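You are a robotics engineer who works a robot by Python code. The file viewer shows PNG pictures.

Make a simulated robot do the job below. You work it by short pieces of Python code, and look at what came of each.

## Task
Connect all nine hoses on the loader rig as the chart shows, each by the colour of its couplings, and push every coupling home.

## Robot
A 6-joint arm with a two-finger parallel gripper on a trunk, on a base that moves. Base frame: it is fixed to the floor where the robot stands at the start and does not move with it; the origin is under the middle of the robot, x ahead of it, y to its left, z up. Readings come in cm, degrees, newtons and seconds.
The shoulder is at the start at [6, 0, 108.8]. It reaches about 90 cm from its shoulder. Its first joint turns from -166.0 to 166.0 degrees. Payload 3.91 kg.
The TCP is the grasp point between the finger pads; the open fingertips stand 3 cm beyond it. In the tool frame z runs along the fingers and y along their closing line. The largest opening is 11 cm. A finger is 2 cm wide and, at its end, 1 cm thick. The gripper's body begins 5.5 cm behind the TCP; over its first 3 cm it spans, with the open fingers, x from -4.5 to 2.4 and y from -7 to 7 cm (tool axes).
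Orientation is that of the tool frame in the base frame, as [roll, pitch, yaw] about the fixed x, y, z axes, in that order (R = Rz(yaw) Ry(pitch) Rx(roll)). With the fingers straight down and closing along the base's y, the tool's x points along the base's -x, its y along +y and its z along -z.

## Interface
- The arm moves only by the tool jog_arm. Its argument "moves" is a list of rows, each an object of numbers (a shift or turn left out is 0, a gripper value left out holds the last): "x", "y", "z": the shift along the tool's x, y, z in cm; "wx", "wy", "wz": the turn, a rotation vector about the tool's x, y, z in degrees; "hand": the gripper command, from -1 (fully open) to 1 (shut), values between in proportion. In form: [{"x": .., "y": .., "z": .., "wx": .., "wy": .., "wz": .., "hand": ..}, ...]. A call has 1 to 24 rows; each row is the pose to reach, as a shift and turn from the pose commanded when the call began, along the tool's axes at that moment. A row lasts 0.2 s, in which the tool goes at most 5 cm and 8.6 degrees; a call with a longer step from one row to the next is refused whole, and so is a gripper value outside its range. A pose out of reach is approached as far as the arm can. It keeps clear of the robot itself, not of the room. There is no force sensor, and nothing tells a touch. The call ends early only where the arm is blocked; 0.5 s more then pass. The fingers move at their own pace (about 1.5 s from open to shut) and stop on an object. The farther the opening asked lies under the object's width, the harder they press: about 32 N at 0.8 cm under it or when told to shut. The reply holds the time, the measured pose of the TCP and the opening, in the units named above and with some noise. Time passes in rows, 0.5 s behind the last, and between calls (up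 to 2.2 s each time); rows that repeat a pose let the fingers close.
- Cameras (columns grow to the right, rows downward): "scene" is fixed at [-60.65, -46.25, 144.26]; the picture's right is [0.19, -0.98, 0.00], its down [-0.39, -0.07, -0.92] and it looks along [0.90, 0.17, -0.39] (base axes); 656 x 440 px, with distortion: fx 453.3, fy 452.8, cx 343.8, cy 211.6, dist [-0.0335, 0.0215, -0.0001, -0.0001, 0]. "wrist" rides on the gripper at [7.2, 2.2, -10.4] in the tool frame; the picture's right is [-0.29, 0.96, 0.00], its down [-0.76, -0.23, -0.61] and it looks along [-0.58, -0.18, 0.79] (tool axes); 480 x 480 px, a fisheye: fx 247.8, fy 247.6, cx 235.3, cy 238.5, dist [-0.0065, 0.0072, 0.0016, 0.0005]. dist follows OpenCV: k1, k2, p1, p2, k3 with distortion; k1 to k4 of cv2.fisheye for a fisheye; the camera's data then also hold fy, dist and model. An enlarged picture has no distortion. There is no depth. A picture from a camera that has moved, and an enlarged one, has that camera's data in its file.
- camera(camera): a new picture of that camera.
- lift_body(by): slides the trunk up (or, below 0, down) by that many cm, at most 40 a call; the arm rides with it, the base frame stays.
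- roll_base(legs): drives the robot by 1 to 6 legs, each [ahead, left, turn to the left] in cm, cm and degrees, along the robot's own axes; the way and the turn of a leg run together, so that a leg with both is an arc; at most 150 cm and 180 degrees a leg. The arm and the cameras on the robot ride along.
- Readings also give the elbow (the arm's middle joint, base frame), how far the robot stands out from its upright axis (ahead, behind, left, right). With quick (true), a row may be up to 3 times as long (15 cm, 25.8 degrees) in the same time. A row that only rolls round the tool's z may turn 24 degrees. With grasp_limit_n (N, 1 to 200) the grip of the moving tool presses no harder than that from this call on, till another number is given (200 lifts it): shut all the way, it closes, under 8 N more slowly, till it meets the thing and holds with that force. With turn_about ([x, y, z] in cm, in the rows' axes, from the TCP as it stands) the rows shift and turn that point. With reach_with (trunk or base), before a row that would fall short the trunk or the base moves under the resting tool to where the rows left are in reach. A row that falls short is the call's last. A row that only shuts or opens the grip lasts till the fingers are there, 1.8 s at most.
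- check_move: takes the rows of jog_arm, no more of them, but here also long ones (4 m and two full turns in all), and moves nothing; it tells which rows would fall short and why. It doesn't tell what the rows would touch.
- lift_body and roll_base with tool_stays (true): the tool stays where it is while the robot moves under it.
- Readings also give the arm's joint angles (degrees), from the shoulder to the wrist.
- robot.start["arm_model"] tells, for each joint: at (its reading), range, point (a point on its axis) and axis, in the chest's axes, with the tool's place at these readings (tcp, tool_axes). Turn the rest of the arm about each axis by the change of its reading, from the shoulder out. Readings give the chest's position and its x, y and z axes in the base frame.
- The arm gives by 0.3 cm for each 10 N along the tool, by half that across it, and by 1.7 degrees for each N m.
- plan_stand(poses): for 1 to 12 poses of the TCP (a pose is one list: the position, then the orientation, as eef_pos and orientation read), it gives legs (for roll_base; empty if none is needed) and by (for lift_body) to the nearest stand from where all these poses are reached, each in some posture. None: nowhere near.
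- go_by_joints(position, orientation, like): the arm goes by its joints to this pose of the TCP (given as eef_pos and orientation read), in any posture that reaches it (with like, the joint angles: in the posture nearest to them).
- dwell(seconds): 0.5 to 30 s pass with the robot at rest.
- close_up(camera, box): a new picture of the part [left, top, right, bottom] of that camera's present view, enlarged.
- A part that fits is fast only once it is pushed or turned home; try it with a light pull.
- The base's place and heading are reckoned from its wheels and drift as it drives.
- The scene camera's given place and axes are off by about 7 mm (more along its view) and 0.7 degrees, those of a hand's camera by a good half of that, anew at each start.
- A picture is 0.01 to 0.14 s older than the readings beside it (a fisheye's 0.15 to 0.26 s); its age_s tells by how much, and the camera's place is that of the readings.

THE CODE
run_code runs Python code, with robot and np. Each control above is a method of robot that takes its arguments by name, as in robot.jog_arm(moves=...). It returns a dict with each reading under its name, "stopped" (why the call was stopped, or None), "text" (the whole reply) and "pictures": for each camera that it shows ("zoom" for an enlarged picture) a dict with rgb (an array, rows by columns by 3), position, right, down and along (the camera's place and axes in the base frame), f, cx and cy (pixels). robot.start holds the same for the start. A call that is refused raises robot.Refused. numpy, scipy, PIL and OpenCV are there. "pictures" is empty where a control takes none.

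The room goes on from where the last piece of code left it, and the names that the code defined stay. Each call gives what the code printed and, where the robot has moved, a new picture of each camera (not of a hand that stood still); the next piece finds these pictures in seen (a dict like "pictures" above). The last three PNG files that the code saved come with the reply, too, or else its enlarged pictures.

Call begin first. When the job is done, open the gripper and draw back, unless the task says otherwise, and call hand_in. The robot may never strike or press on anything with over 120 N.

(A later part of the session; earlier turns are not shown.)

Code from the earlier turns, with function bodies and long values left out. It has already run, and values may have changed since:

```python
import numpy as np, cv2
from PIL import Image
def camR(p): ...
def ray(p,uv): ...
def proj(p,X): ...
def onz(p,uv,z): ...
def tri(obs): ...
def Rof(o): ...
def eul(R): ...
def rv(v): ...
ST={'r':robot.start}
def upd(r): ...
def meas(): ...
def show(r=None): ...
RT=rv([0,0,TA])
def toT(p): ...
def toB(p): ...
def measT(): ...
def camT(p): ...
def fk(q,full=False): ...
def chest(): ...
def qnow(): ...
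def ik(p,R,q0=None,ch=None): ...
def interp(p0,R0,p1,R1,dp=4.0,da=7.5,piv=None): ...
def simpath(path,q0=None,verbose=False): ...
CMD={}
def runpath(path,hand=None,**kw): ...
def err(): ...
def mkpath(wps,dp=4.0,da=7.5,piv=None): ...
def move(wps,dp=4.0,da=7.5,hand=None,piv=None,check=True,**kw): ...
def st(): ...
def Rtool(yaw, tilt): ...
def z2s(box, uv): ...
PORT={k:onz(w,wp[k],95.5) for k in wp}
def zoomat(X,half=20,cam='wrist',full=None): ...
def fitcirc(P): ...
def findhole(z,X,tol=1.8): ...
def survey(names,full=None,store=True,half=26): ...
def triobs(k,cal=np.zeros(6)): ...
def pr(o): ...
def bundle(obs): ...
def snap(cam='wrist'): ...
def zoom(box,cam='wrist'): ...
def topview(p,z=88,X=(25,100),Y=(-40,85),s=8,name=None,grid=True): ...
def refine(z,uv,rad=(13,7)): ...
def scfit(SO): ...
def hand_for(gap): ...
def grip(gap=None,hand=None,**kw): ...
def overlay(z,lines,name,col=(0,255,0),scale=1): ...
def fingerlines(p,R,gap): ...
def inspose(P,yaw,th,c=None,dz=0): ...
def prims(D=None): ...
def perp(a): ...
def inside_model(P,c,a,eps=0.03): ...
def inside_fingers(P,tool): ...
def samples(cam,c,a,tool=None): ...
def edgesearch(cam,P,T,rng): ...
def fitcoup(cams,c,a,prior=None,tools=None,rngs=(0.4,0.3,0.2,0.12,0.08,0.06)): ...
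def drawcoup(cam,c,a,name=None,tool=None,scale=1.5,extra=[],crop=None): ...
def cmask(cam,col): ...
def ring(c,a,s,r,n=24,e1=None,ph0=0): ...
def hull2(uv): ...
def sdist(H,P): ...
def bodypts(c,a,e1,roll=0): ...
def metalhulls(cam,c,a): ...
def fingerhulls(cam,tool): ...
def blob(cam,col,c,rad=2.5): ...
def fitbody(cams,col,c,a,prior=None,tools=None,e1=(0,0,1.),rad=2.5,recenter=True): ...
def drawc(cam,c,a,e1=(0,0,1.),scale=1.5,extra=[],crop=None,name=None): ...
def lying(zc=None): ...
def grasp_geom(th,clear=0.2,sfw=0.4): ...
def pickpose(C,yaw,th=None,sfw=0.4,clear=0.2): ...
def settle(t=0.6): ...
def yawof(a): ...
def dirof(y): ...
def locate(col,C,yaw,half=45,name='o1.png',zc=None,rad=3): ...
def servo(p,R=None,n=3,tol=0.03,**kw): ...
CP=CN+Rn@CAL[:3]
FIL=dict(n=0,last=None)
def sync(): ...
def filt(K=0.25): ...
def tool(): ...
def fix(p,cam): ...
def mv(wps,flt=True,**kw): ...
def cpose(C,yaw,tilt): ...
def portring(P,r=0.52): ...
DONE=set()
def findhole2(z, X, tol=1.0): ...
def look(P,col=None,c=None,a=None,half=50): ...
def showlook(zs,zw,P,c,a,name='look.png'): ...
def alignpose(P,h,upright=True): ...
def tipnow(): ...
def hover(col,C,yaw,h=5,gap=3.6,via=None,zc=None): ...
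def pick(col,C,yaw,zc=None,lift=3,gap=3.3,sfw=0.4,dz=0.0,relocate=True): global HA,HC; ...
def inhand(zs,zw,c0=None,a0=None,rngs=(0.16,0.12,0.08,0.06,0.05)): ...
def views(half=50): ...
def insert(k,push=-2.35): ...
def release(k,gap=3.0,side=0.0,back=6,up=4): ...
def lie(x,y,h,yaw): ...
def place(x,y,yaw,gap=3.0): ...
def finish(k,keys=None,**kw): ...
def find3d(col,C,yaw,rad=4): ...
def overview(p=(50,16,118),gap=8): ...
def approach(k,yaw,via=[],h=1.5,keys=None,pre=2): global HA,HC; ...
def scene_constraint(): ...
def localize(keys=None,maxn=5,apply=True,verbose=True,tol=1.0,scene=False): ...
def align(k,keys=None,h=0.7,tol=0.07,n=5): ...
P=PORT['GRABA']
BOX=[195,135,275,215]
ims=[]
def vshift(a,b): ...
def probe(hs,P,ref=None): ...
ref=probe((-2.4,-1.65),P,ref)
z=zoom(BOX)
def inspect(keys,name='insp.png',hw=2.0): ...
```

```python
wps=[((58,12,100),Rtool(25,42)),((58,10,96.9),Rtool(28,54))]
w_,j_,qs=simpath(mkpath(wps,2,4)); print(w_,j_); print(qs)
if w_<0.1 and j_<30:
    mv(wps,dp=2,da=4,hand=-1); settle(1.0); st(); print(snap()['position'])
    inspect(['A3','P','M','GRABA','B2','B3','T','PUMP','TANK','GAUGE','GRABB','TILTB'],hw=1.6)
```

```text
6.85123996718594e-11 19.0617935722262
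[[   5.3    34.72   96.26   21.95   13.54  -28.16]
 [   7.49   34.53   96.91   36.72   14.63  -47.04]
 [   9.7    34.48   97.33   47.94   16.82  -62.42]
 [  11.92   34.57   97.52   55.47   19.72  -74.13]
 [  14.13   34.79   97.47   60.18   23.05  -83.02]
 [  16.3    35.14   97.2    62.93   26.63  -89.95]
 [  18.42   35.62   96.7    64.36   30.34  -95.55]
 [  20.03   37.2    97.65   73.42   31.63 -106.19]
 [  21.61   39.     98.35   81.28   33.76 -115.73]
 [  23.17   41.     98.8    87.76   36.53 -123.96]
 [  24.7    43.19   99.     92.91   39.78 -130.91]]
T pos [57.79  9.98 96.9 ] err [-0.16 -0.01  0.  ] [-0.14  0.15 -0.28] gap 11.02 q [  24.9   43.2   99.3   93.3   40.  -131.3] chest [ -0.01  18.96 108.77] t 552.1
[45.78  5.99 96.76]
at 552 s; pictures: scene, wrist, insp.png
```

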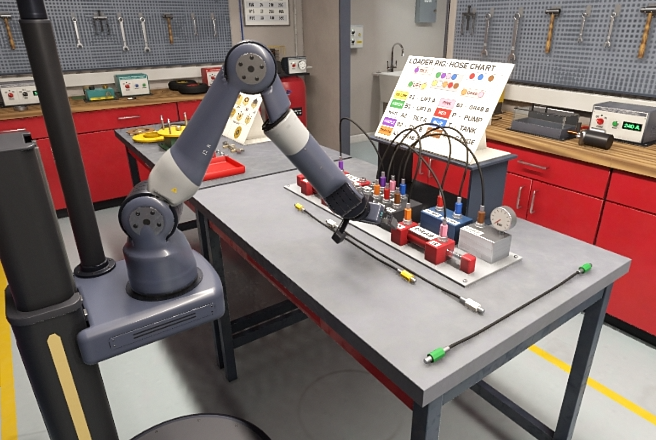

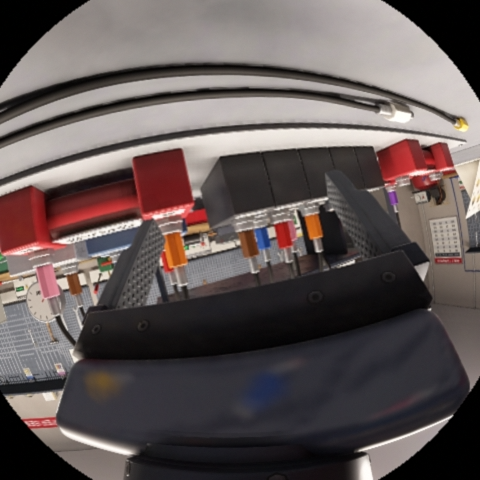

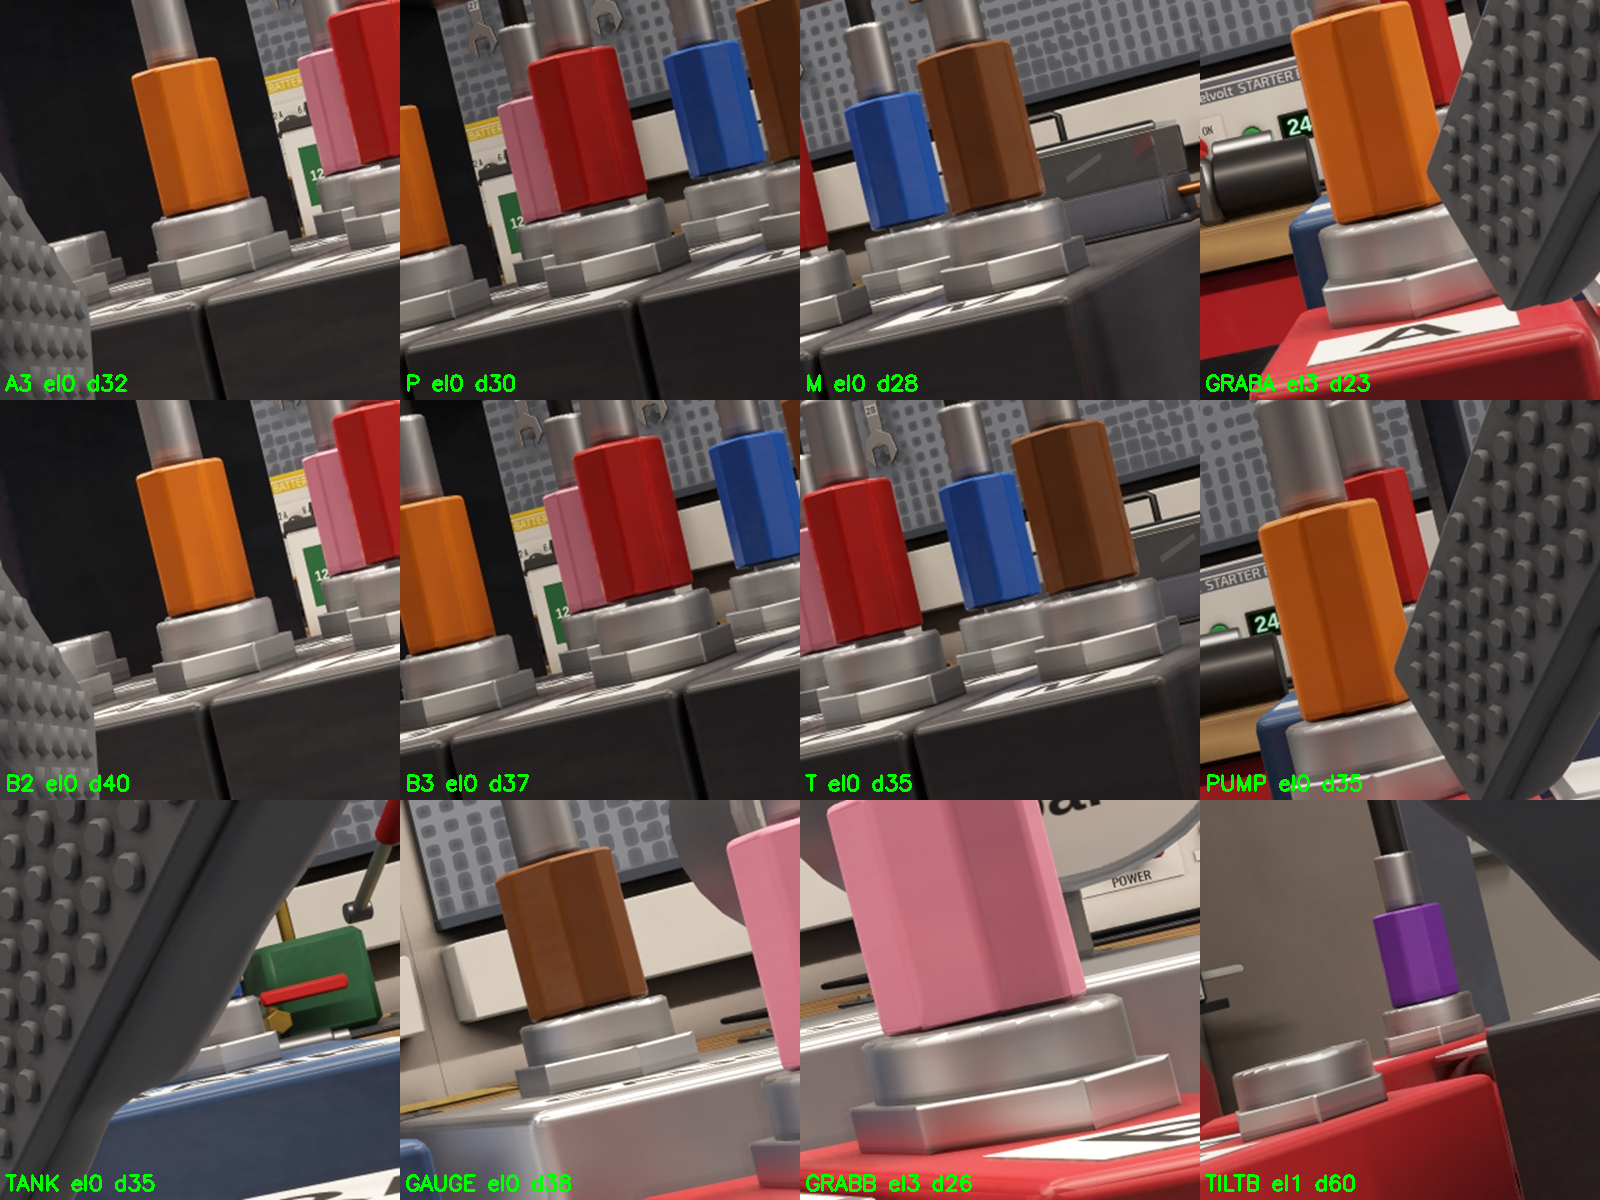

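```python
def inspect(keys,name='insp.png',hw=1.6,ret=False):
    full=snap();ims=[]
    for k in keys:
        X=PORT[k]+[0,0,0.3];d=np.linalg.norm(X-full['position'])
        z=zoomat(X,float(np.clip(248*hw*1.3/d,12,60)),full=full)
        v=X-z['position'];el=np.degrees(np.arcsin(-v[2]/d));v/=d
        e1=np.cross(v,[0,0,1.]);e1/=np.linalg.norm(e1);e2=np.cross(e1,v)
        g=np.linspace(-hw,hw,400);U,V=np.meshgrid(g,-g)
        uv=proj(z,X+U.reshape(-1,1)*e1+V.reshape(-1,1)*e2).astype(np.float32)
        im=cv2.remap(z['rgb'],uv[:,0].reshape(400,400),uv[:,1].reshape(400,400),cv2.INTER_CUBIC)
        cv2.putText(im,'%s el%.0f d%.0f'%(k,el,d),(5,390),0,0.7,(0,255,0),2);ims.append(im)
    if ret: return ims
    tile(ims,name)
def tile(ims,name,n=4):
    ims=list(ims)
    while len(ims)%n: ims.append(ims[0]*0)
    Image.fromarray(np.vstack([np.hstack(ims[i:i+n]) for i in range(0,len(ims),n)])).save(name)
ims=inspect(['P','M','T','A3'],ret=True)
mv([((58,1,96.7),Rtool(25,54))],dp=2); settle(); st()
ims+=inspect(['PUMP','TANK','B2','B3'],ret=True)
mv([((57,19,96.7),Rtool(30,54))],dp=2); settle(); st()
ims+=inspect(['PUMP','TANK','B2','B3'],ret=True)
tile(ims,'insp.png')
```

```text
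T pos [58.08  0.97 96.84] err [ 0.06 -0.02  0.1 ] [-0.   0.  -0.1] gap 11.02 q [  34.8   47.    90.9   82.7   44.7 -124.6] chest [ -0.01  18.93 108.77] t 554.8
T pos [56.82 18.94 96.43] err [-0.14 -0.05 -0.2 ] [0. 0. 0.] gap 11.02 q [  13.2   40.7  106.2  108.7   34.9 -140.6] chest [ -0.02  18.98 108.77] t 558.4
at 558 s; pictures: scene, wrist, insp.png
```

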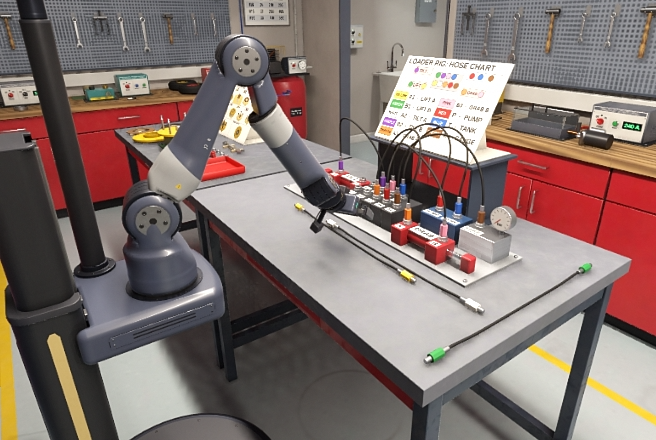

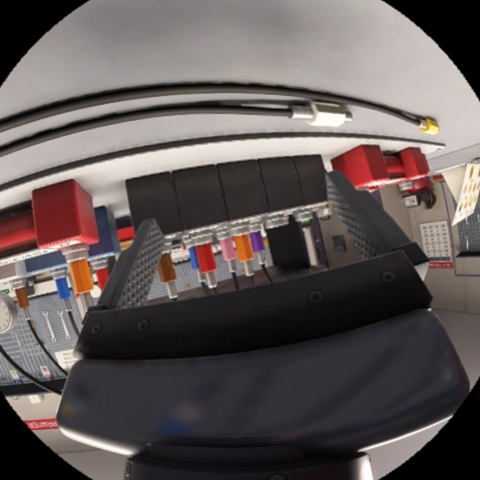

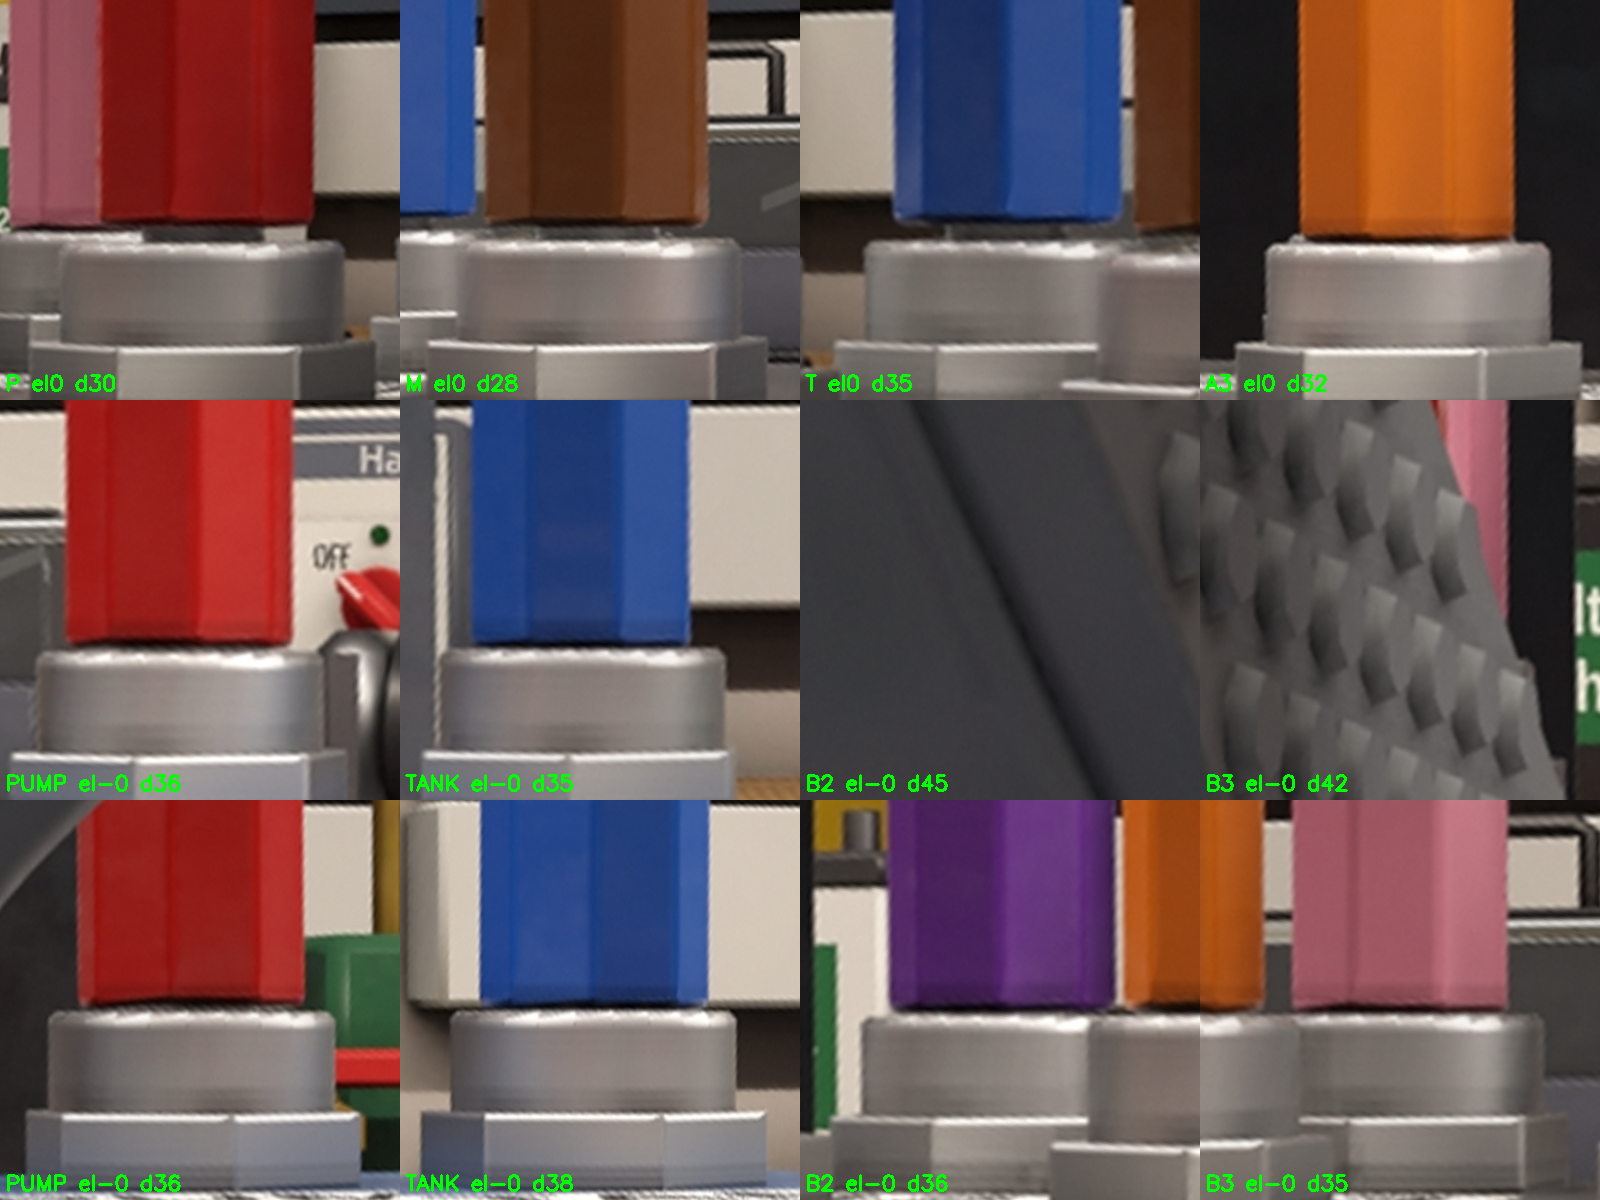

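```python
mv([((54,19,104),None)],dp=2,hand=hand_for(2.7)); st()
pt,Rt=np.array([56,20,104.]),Rtool(0,65)
q1,e=ik(pt,Rt,[0,20,120,0,-30,0]); print(q1,e); q0=qnow(); c_,Rc_=chest()
for s_ in np.linspace(0,1,6):
    a_,B_=fk(q0+(q1-q0)*s_); print(c_+Rc_@a_, c_+Rc_@(a_+B_@CP))
```

```text
T pos [ 53.93  19.01 104.21] err [-0.06  0.    0.16] [0. 0. 0.] gap 2.72 q [  14.4   26.6  109.9   92.1   33.6 -121.9] chest [ -0.05  18.98 108.77] t 559.7
[ -1.37  28.89 116.68   3.41 -30.65  -2.15] 5.0889628425613464e-11
[ 53.94  18.8  104.11] [ 41.92  14.38 104.01]
[51.75 17.43 99.82] [ 39.49  15.03 102.7 ]
[51.09 15.35 98.13] [ 38.81  15.52 101.78]
[52.18 14.29 98.76] [ 39.75  16.38 101.08]
[ 54.28  15.65 101.02] [ 41.76  18.34 100.87]
[ 56.  20. 104.] [ 43.62  22.09 101.46]
at 560 s; pictures: scene, wrist
```

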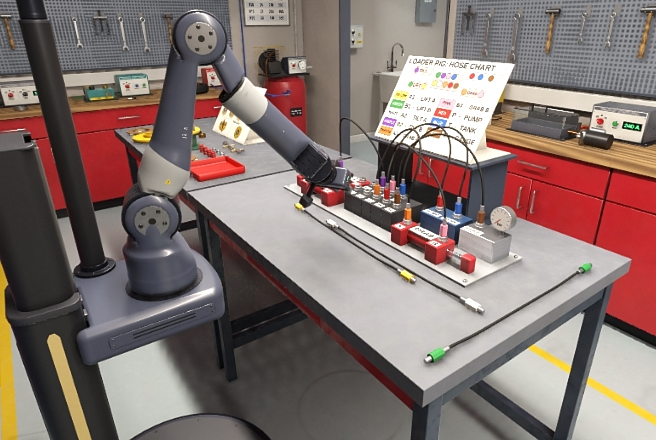

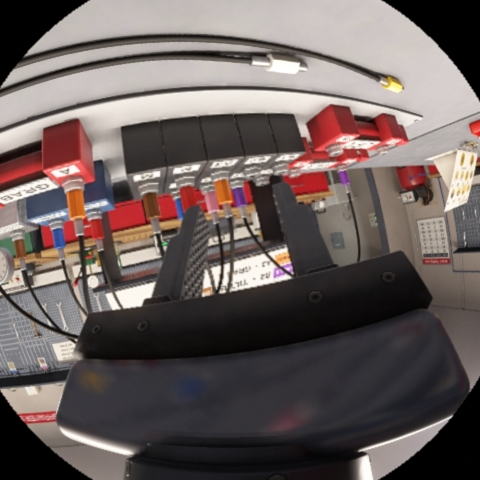

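```python
def gojoints(p,R,q):
    like=[float(x) for x in (q[0],q[1],0,q[2],q[3],q[4],q[5])]
    r=upd(robot.go_by_joints(position=[float(x) for x in toB(p)],orientation=[float(x) for x in eul(RT@R)],like=like))
    CMD['p'],CMD['R']=np.array(p,float),R;FIL['n']=2;FIL['last']=None;filt();return r
try:
    gojoints(pt,Rt,q1)
except robot.Refused as ex:
    print(ex)
settle(); st()
GP=np.array([0,0.1,2.5])
def gpose(k,back=0,dz=0,yaw=1.0,tilt=65):
    R=Rtool(yaw,tilt); return PORT[k]+[0,0,1.5+0.45+dz]-dirof(yaw)*back-R@GP,R
if qnow()[4]<0:
    wps=[gpose('M',7,0.5,3),gpose('M',3.5,0,3)]
    print(simpath(mkpath(wps+[gpose('M',0,0,3)]))[2])
    mv(wps,dp=2,da=4); settle(); st()
    zw=zoomat(PORT['M']+[0,0,1.5],50); drawc(zw,PORT['M']+[0,0,1.6],np.array([0,0,-1.]),e1=dirof(10),extra=fingerlines(*tool()),name='o1.png')
    zs=zoom([330,140,450,230],'scene'); overlay(zs,fingerlines(*tool()),'o2.png',scale=1.5)
```

```text
T pos [ 56.03  20.06 103.98] err [ 0.01  0.03 -0.02] [-0.04  0.1  -0.09] gap 2.72 q [ -1.4  29.  116.7   3.8 -30.8  -2.7] chest [ -0.04  19.   108.77] t 563.1
[[  2.04  33.22 112.89  -4.04 -31.27   2.21]
 [  5.18  37.42 108.65 -11.41 -31.52   6.84]
 [  7.93  41.55 104.01 -18.22 -31.54  11.22]
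 [  7.07  45.23  97.13 -18.43 -28.34  12.27]
 [  6.34  48.39  89.93 -19.64 -24.37  14.25]]
T pos [66.15 15.11 99.5 ] err [ 0.02 -0.06  0.08] [0. 0. 0.] gap 2.72 q [  7.3  45.4  96.7 -20.  -27.8  13.7] chest [  0.    18.99 108.77] t 565.6
at 566 s; pictures: scene, wrist, o1.png, o2.png
```

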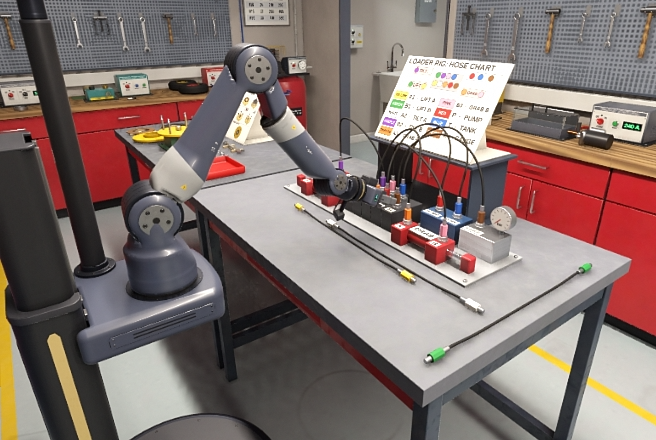

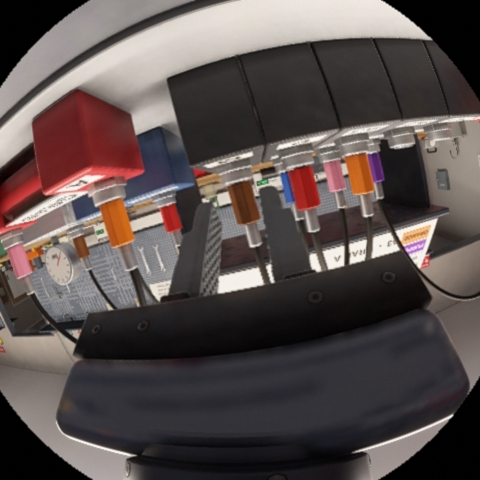

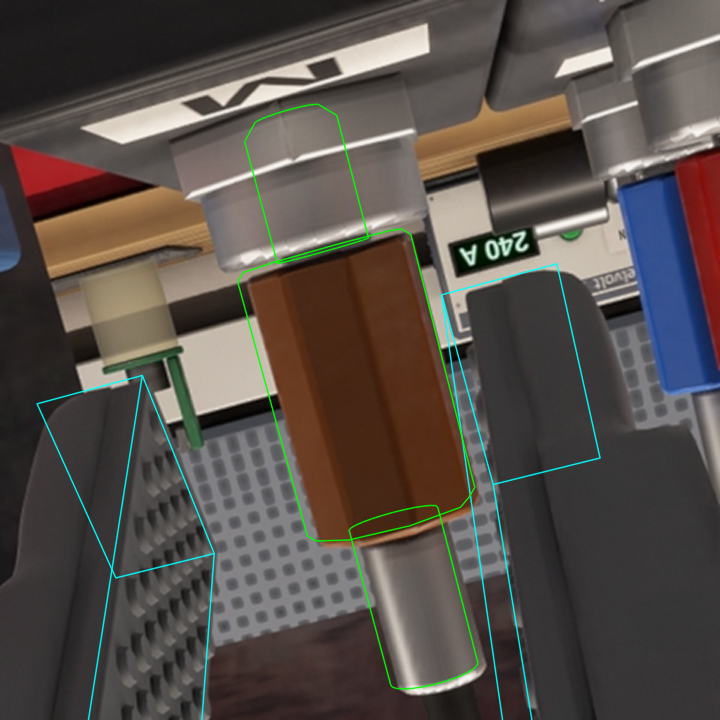

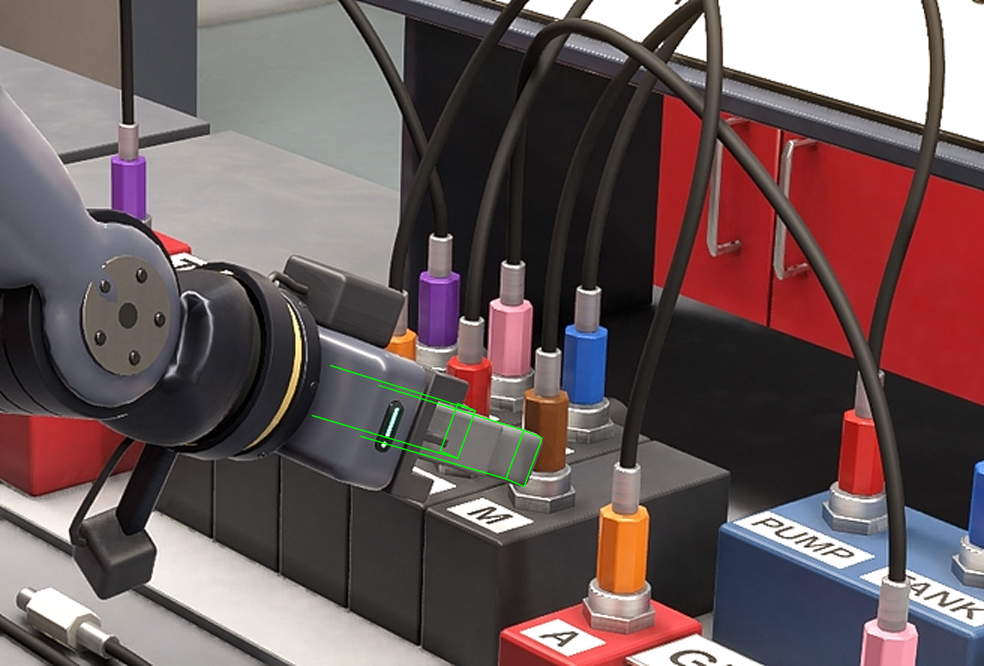

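```python
def repush(k,yaw,steps=(0.3,0.6,0.85),gap=2.6,shift=(0,0,0)):
    p,R=gpose(k,0,0,yaw); p=p+np.array(shift)
    mv([(p,R)],dp=0.8,flt=False); settle(0.5); st()
    ims=inspect([k],ret=True)
    grip(hand=1); settle(0.5); print('gap',ST['r']['finger_gap'],err())
    ims+=inspect([k],ret=True)
    for d in steps:
        r=mv([(p-[0,0,d],R)],dp=0.2,flt=False); settle(0.5); print(d,err(),ST['r']['finger_gap'])
        ims+=inspect([k],ret=True)
        if r['stopped']: break
    mv([(p-[0,0,0.3],R)],dp=0.3,flt=False); settle(0.5)
    grip(gap); settle(0.5)
    mv([(p,R)],dp=0.3,flt=False)
    ims+=inspect([k],ret=True); tile(ims,'insp.png',3)
repush('M',3,shift=(0,0.08,0))
```

```text
T pos [69.6  15.44 99.42] err [-0.01 -0.    0.01] [ 0.35 -0.38 -0.17] gap 2.72 q [  6.4  48.7  90.1 -19.  -25.   14.1] chest [  0.01  18.99 108.77] t 567.5
gap 1.63 (array([-0.05,  0.  ,  0.03]), array([ 0.08, -0.7 , -0.21]))
0.3 (array([-0.06,  0.01,  0.32]), array([ 0.05, -0.9 , -0.2 ])) 1.62
0.6 (array([-0.16, -0.05,  0.36]), array([ 0.02, -1.2 , -0.19])) 1.62
0.85 (array([-0.17, -0.06,  0.58]), array([ 0.03, -1.3 , -0.19])) 1.62
at 575 s; pictures: scene, wrist, insp.png
```

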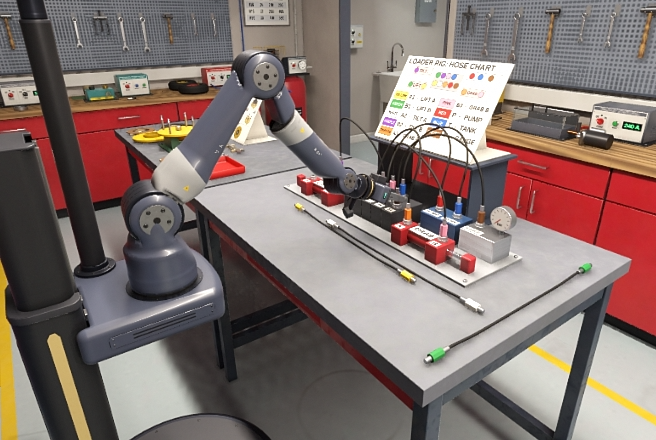

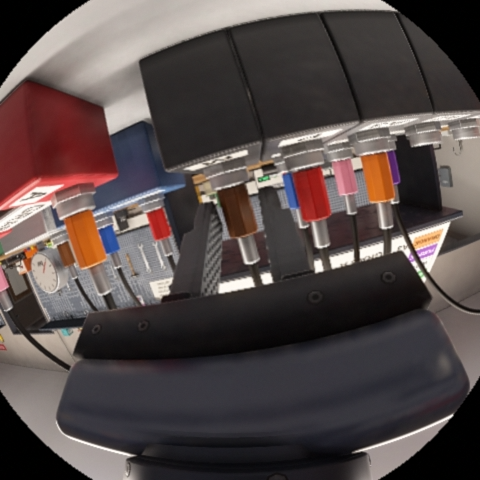

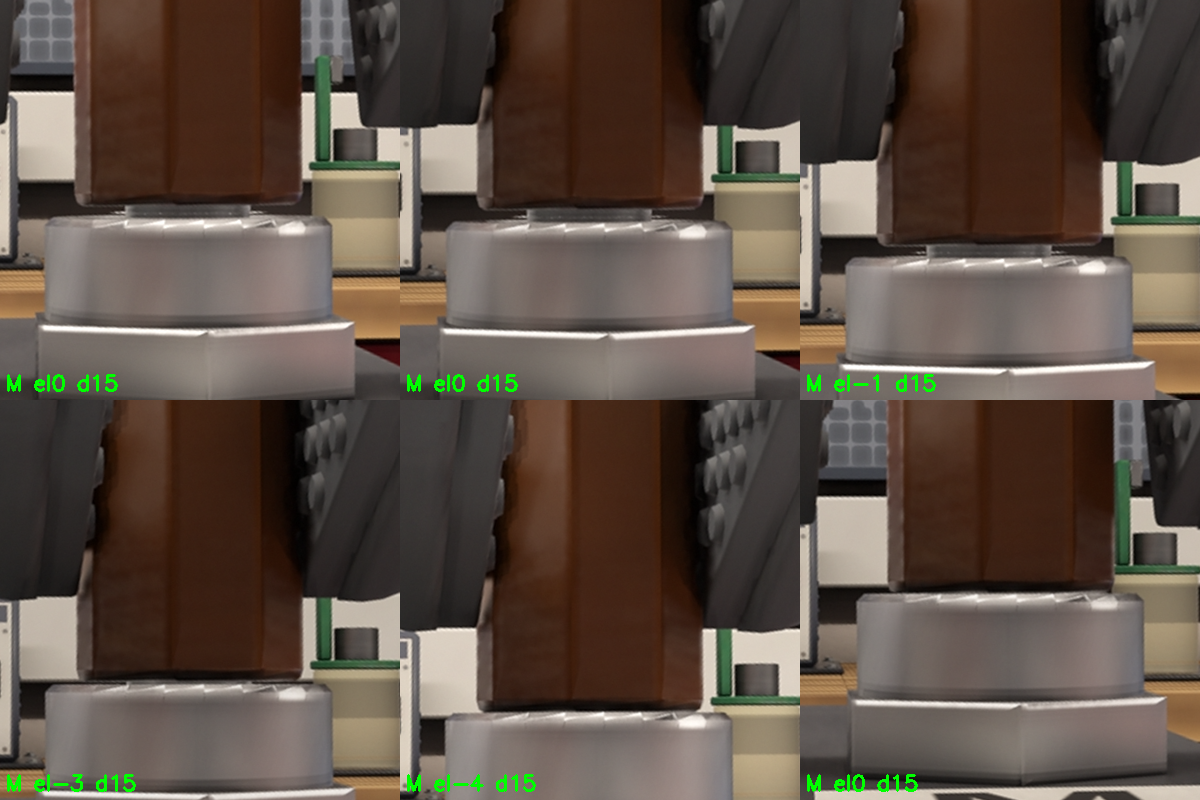

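```python
mv([gpose('M',4,0,3),gpose('P',4,0,-2),gpose('P',2.5,0,-2)],dp=1.2); settle(); st()
def lateral(k,col,yaw):
    # lateral and height offset of a seated coupling as seen by the wrist camera
    zw=zoomat(PORT[k]+[0,0,1.8],50); c0=PORT[k]+[0,0,1.55]; h=dirof(yaw)
    c,a,q=fitcoup([zw],c0,[0,0,-1.],prior=lambda c,a:np.r_[((c-c0)@h)/0.01,a[0]/0.01,a[1]/0.02],tools=[zw['tool']],rngs=(0.2,0.15,0.1,0.06))
    drawc(zw,c,a,e1=dirof(yaw),extra=fingerlines(*tool()),name='o1.png'); print('seen-offset',c-c0,q); return c-c0
d=lateral('P','red',-2); l=dirof(88)
sh=l*float(np.clip(d@l,-0.25,0.25))
repush('P',-2,shift=sh,gap=2.5)
```

```text
T pos [67.08 20.25 99.12] err [ 0.04  0.   -0.21] [0. 0. 0.] gap 2.61 q [ -2.   46.3  95.7   8.5 -27.6  -5.5] chest [  0.01  19.07 108.76] t 577.9
seen-offset [-0.   -0.06  0.17] [(44, 68)]
T pos [69.53 20.16 99.43] err [0.01 0.06 0.02] [-0.3   0.01  0.07] gap 2.61 q [ -1.7  48.   90.7   9.6 -24.1  -7.2] chest [  0.01  19.08 108.76] t 580.3
gap 1.64 (array([-0.03,  0.08,  0.04]), array([-0.29,  0.11,  0.07]))
0.3 (array([-0.04,  0.08,  0.32]), array([-0.31, -0.39, -0.04])) 1.64
0.6 (array([0.03, 0.02, 0.54]), array([ 0.06, -0.6 , -0.22])) 1.64
0.85 (array([0.01, 0.03, 0.78]), array([-0.08, -1.  , -0.39])) 1.63
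at 588 s; pictures: scene, wrist, o1.png, insp.png
```

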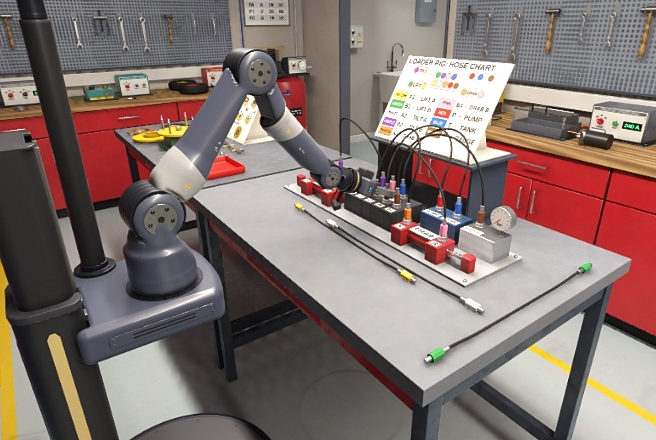

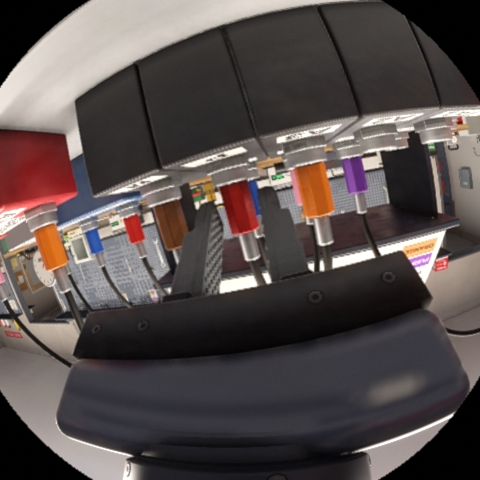

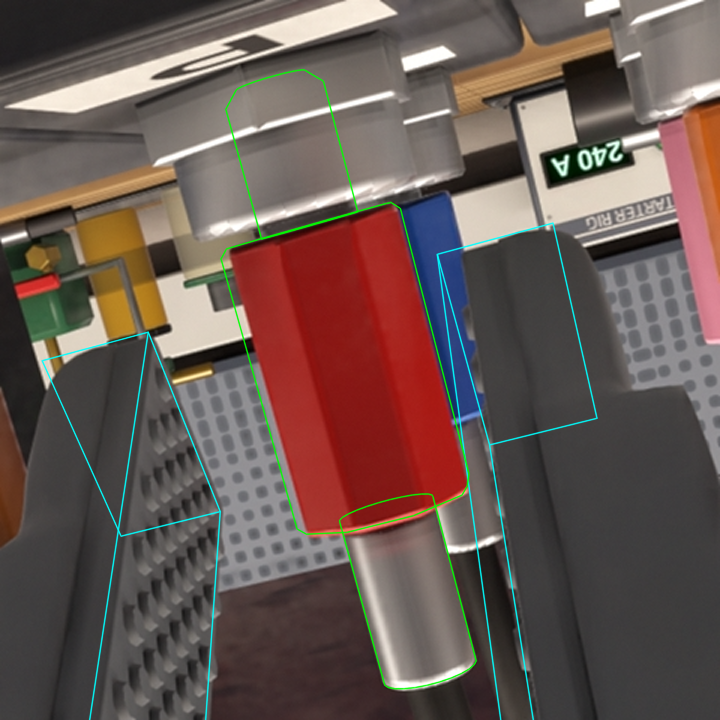

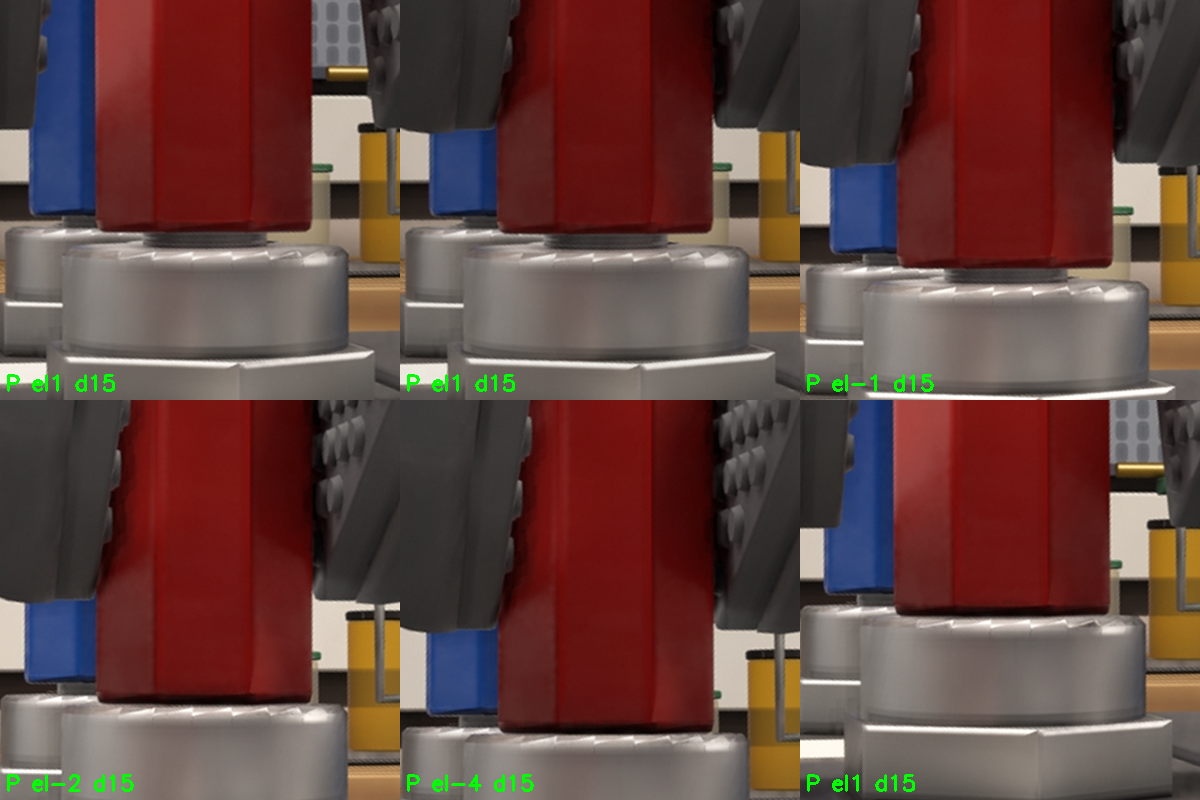

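```python
mv([gpose('P',0,0,1.06),gpose('T',3.5,0,1.06),gpose('T',1.5,0,1.06)],dp=0.7,flt=False); settle(); st()
zs=zoom([335,140,445,222],'scene'); overlay(zs,fingerlines(*tool()),'o2.png',scale=1.8)
zw=zoom([140,120,360,340]); Image.fromarray(cv2.resize(zw['rgb'],None,fx=1.6,fy=1.6)).save('o1.png')
```

```text
T pos [74.3  20.22 99.41] err [-0.12  0.09  0.  ] [-0.25 -0.   -0.5 ] gap 2.56 q [ -0.5  52.7  80.2   1.4 -18.   -1.3] chest [ -0.02  19.04 108.85] t 590.5
at 591 s; pictures: scene, wrist, o2.png, o1.png
```

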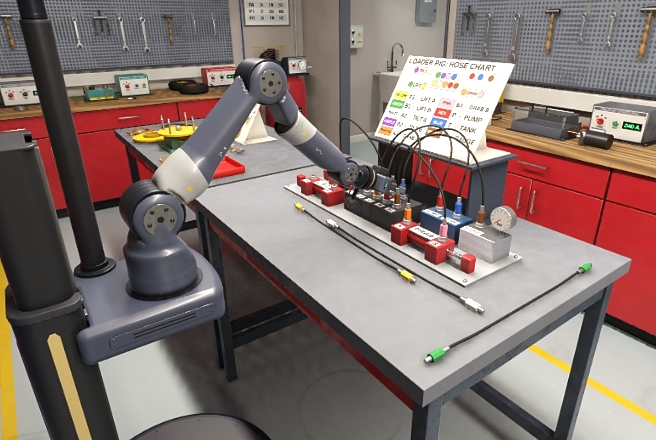

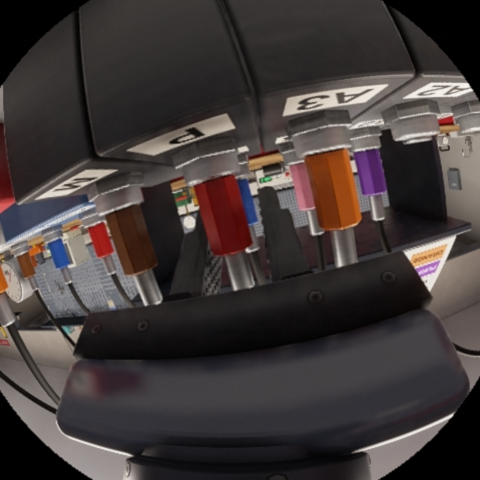

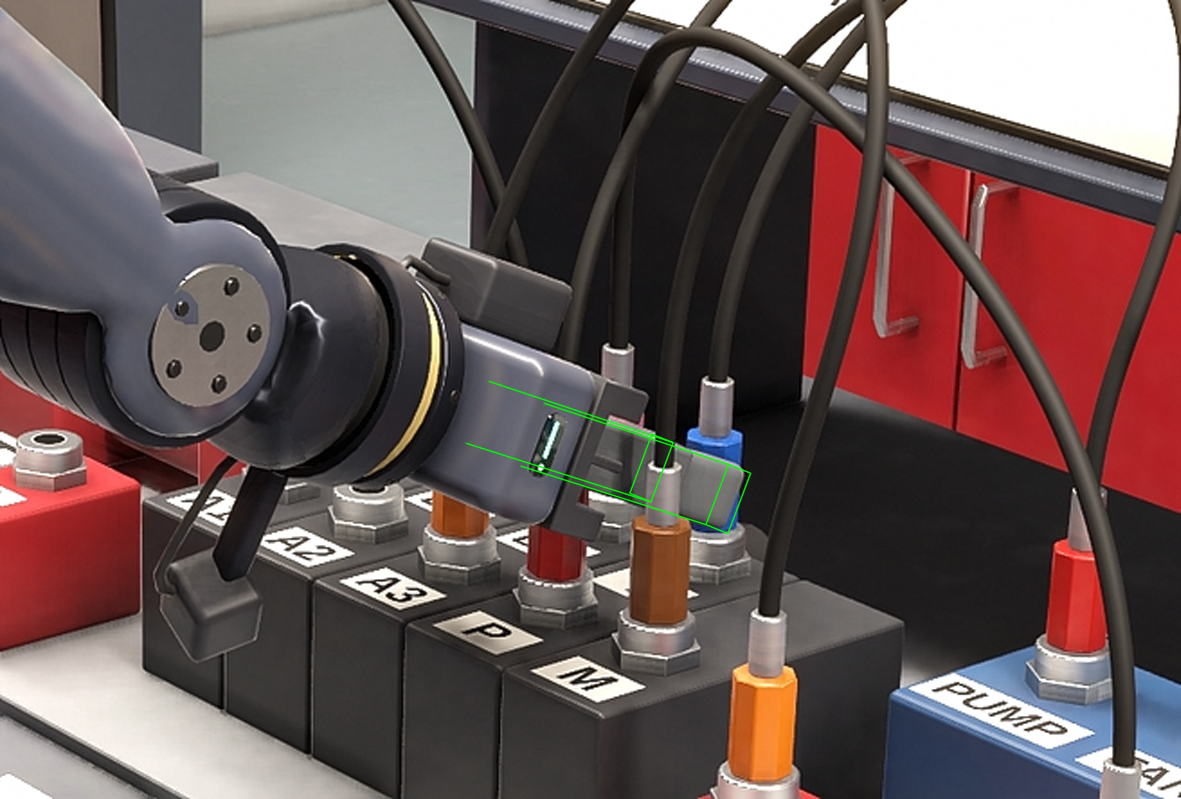

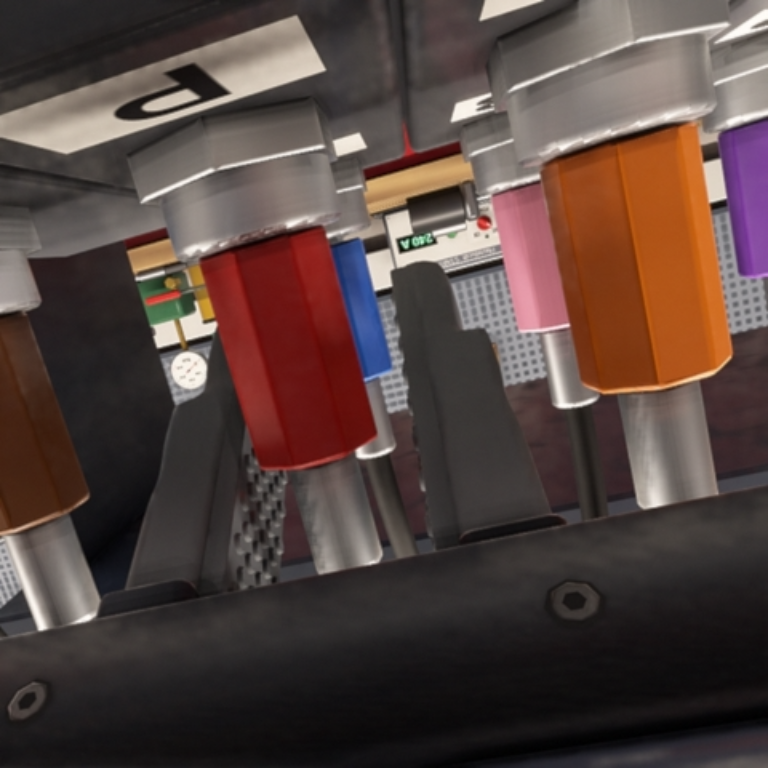

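```python
repush('T',1.06,shift=(-0.15,-0.03,0),gap=2.5,steps=(0.3,0.6,0.9))
zs=zoom([335,140,445,222],'scene'); Image.fromarray(cv2.resize(zs['rgb'],None,fx=1.6,fy=1.6)).save('o1.png')
```

```text
T pos [75.52 20.27 99.49] err [-0.25  0.15  0.08] [-0.25 -0.   -0.5 ] gap 2.56 q [ -0.6  54.1  77.    1.6 -16.2  -1.5] chest [ -0.02  19.04 108.85] t 591.9
gap 1.58 (array([-0.19,  0.12,  0.09]), array([-0.25, -0.  , -0.5 ]))
0.3 (array([-0.22,  0.12,  0.37]), array([-0.2 , -0.4 , -0.31])) 1.58
0.6 (array([-0.24,  0.11,  0.64]), array([-0.24, -0.7 , -0.41])) 1.58
0.9 (array([-0.14, -0.01,  0.86]), array([-0.23, -0.9 , -0.51])) 1.58
at 599 s; pictures: scene, wrist, insp.png, o1.png
```

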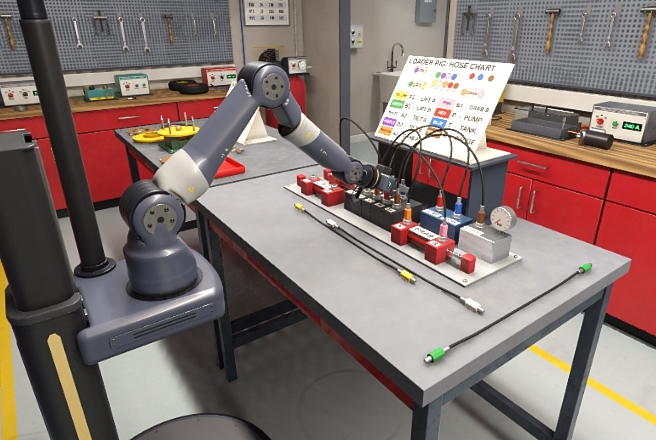

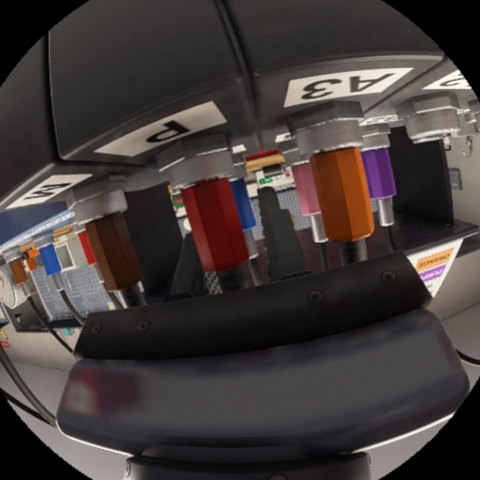

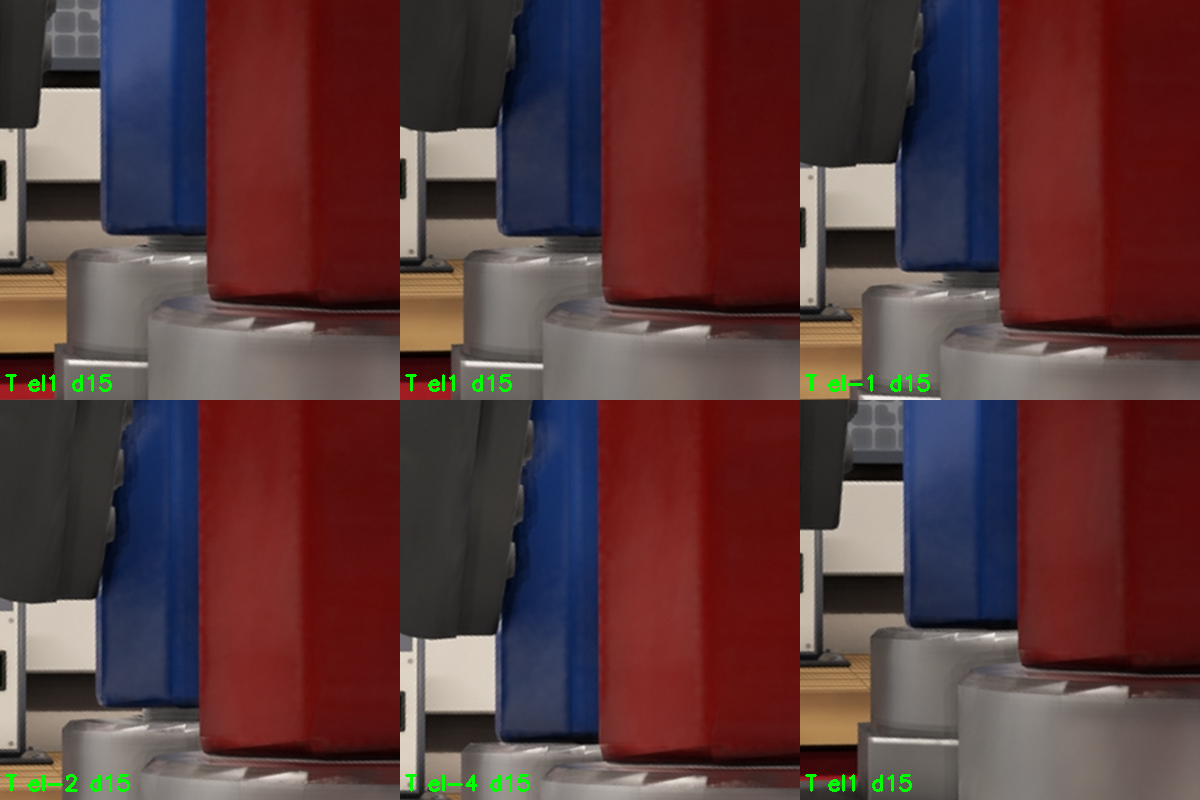

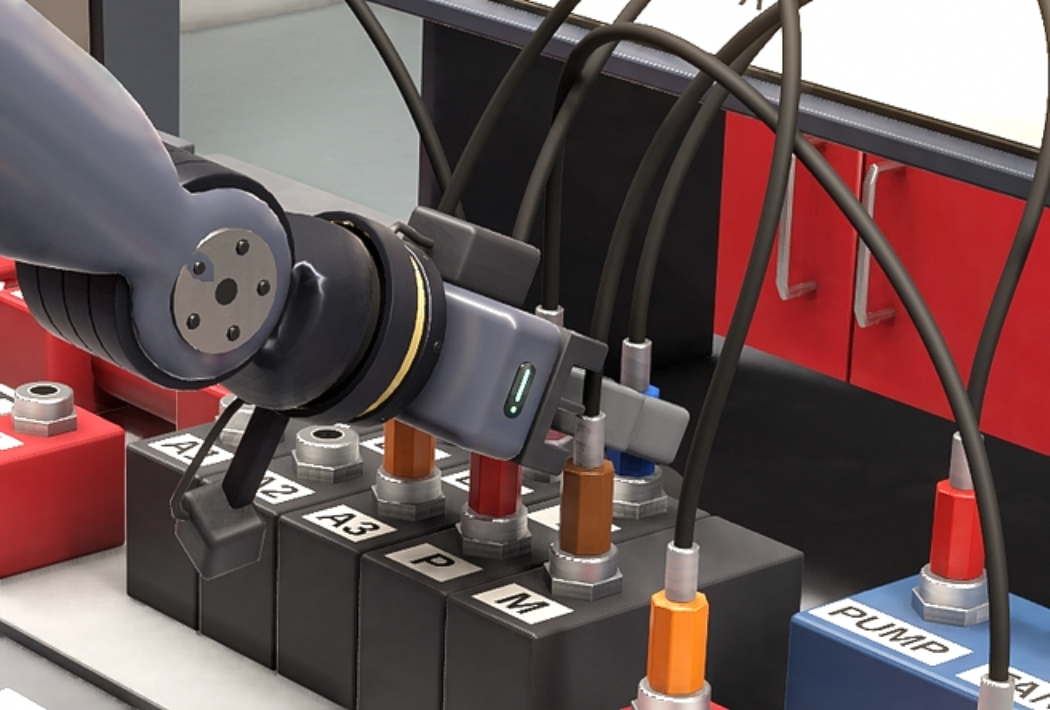

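```python
mv([gpose('T',7,0,1.06),gpose('T',12,0,1.06)],dp=1.0); settle()
mv([(CMD['p']+[0,-3,-0.25],None)],dp=1.5,hand=-1); settle(0.8); st(); print(snap()['position'])
ims=inspect(['M','P','A3','PUMP','TANK','B2','GAUGE','B3'],ret=True)
mv([(CMD['p']+[-1,-7,0],None)],dp=1.5); settle(0.6); st()
ims+=inspect(['PUMP','TANK','T','GAUGE'],ret=True)
tile(ims,'insp.png')
```

```text
T pos [63.97 17.02 99.35] err [0.04 0.03 0.12] [0. 0. 0.] gap 11.0 q [  3.9  43.3 102.   -7.7 -30.4   4.7] chest [ -0.05  19.02 108.85] t 605.1
[51.51 18.9  96.71]
T pos [62.73  9.98 99.25] err [-0.15 -0.    0.01] [-0.   0.1  0.2] gap 11.0 q [ 14.2  43.2 102.1 -25.4 -32.1  15.5] chest [ -0.05  19.   108.85] t 607.3
at 607 s; pictures: scene, wrist, insp.png
```

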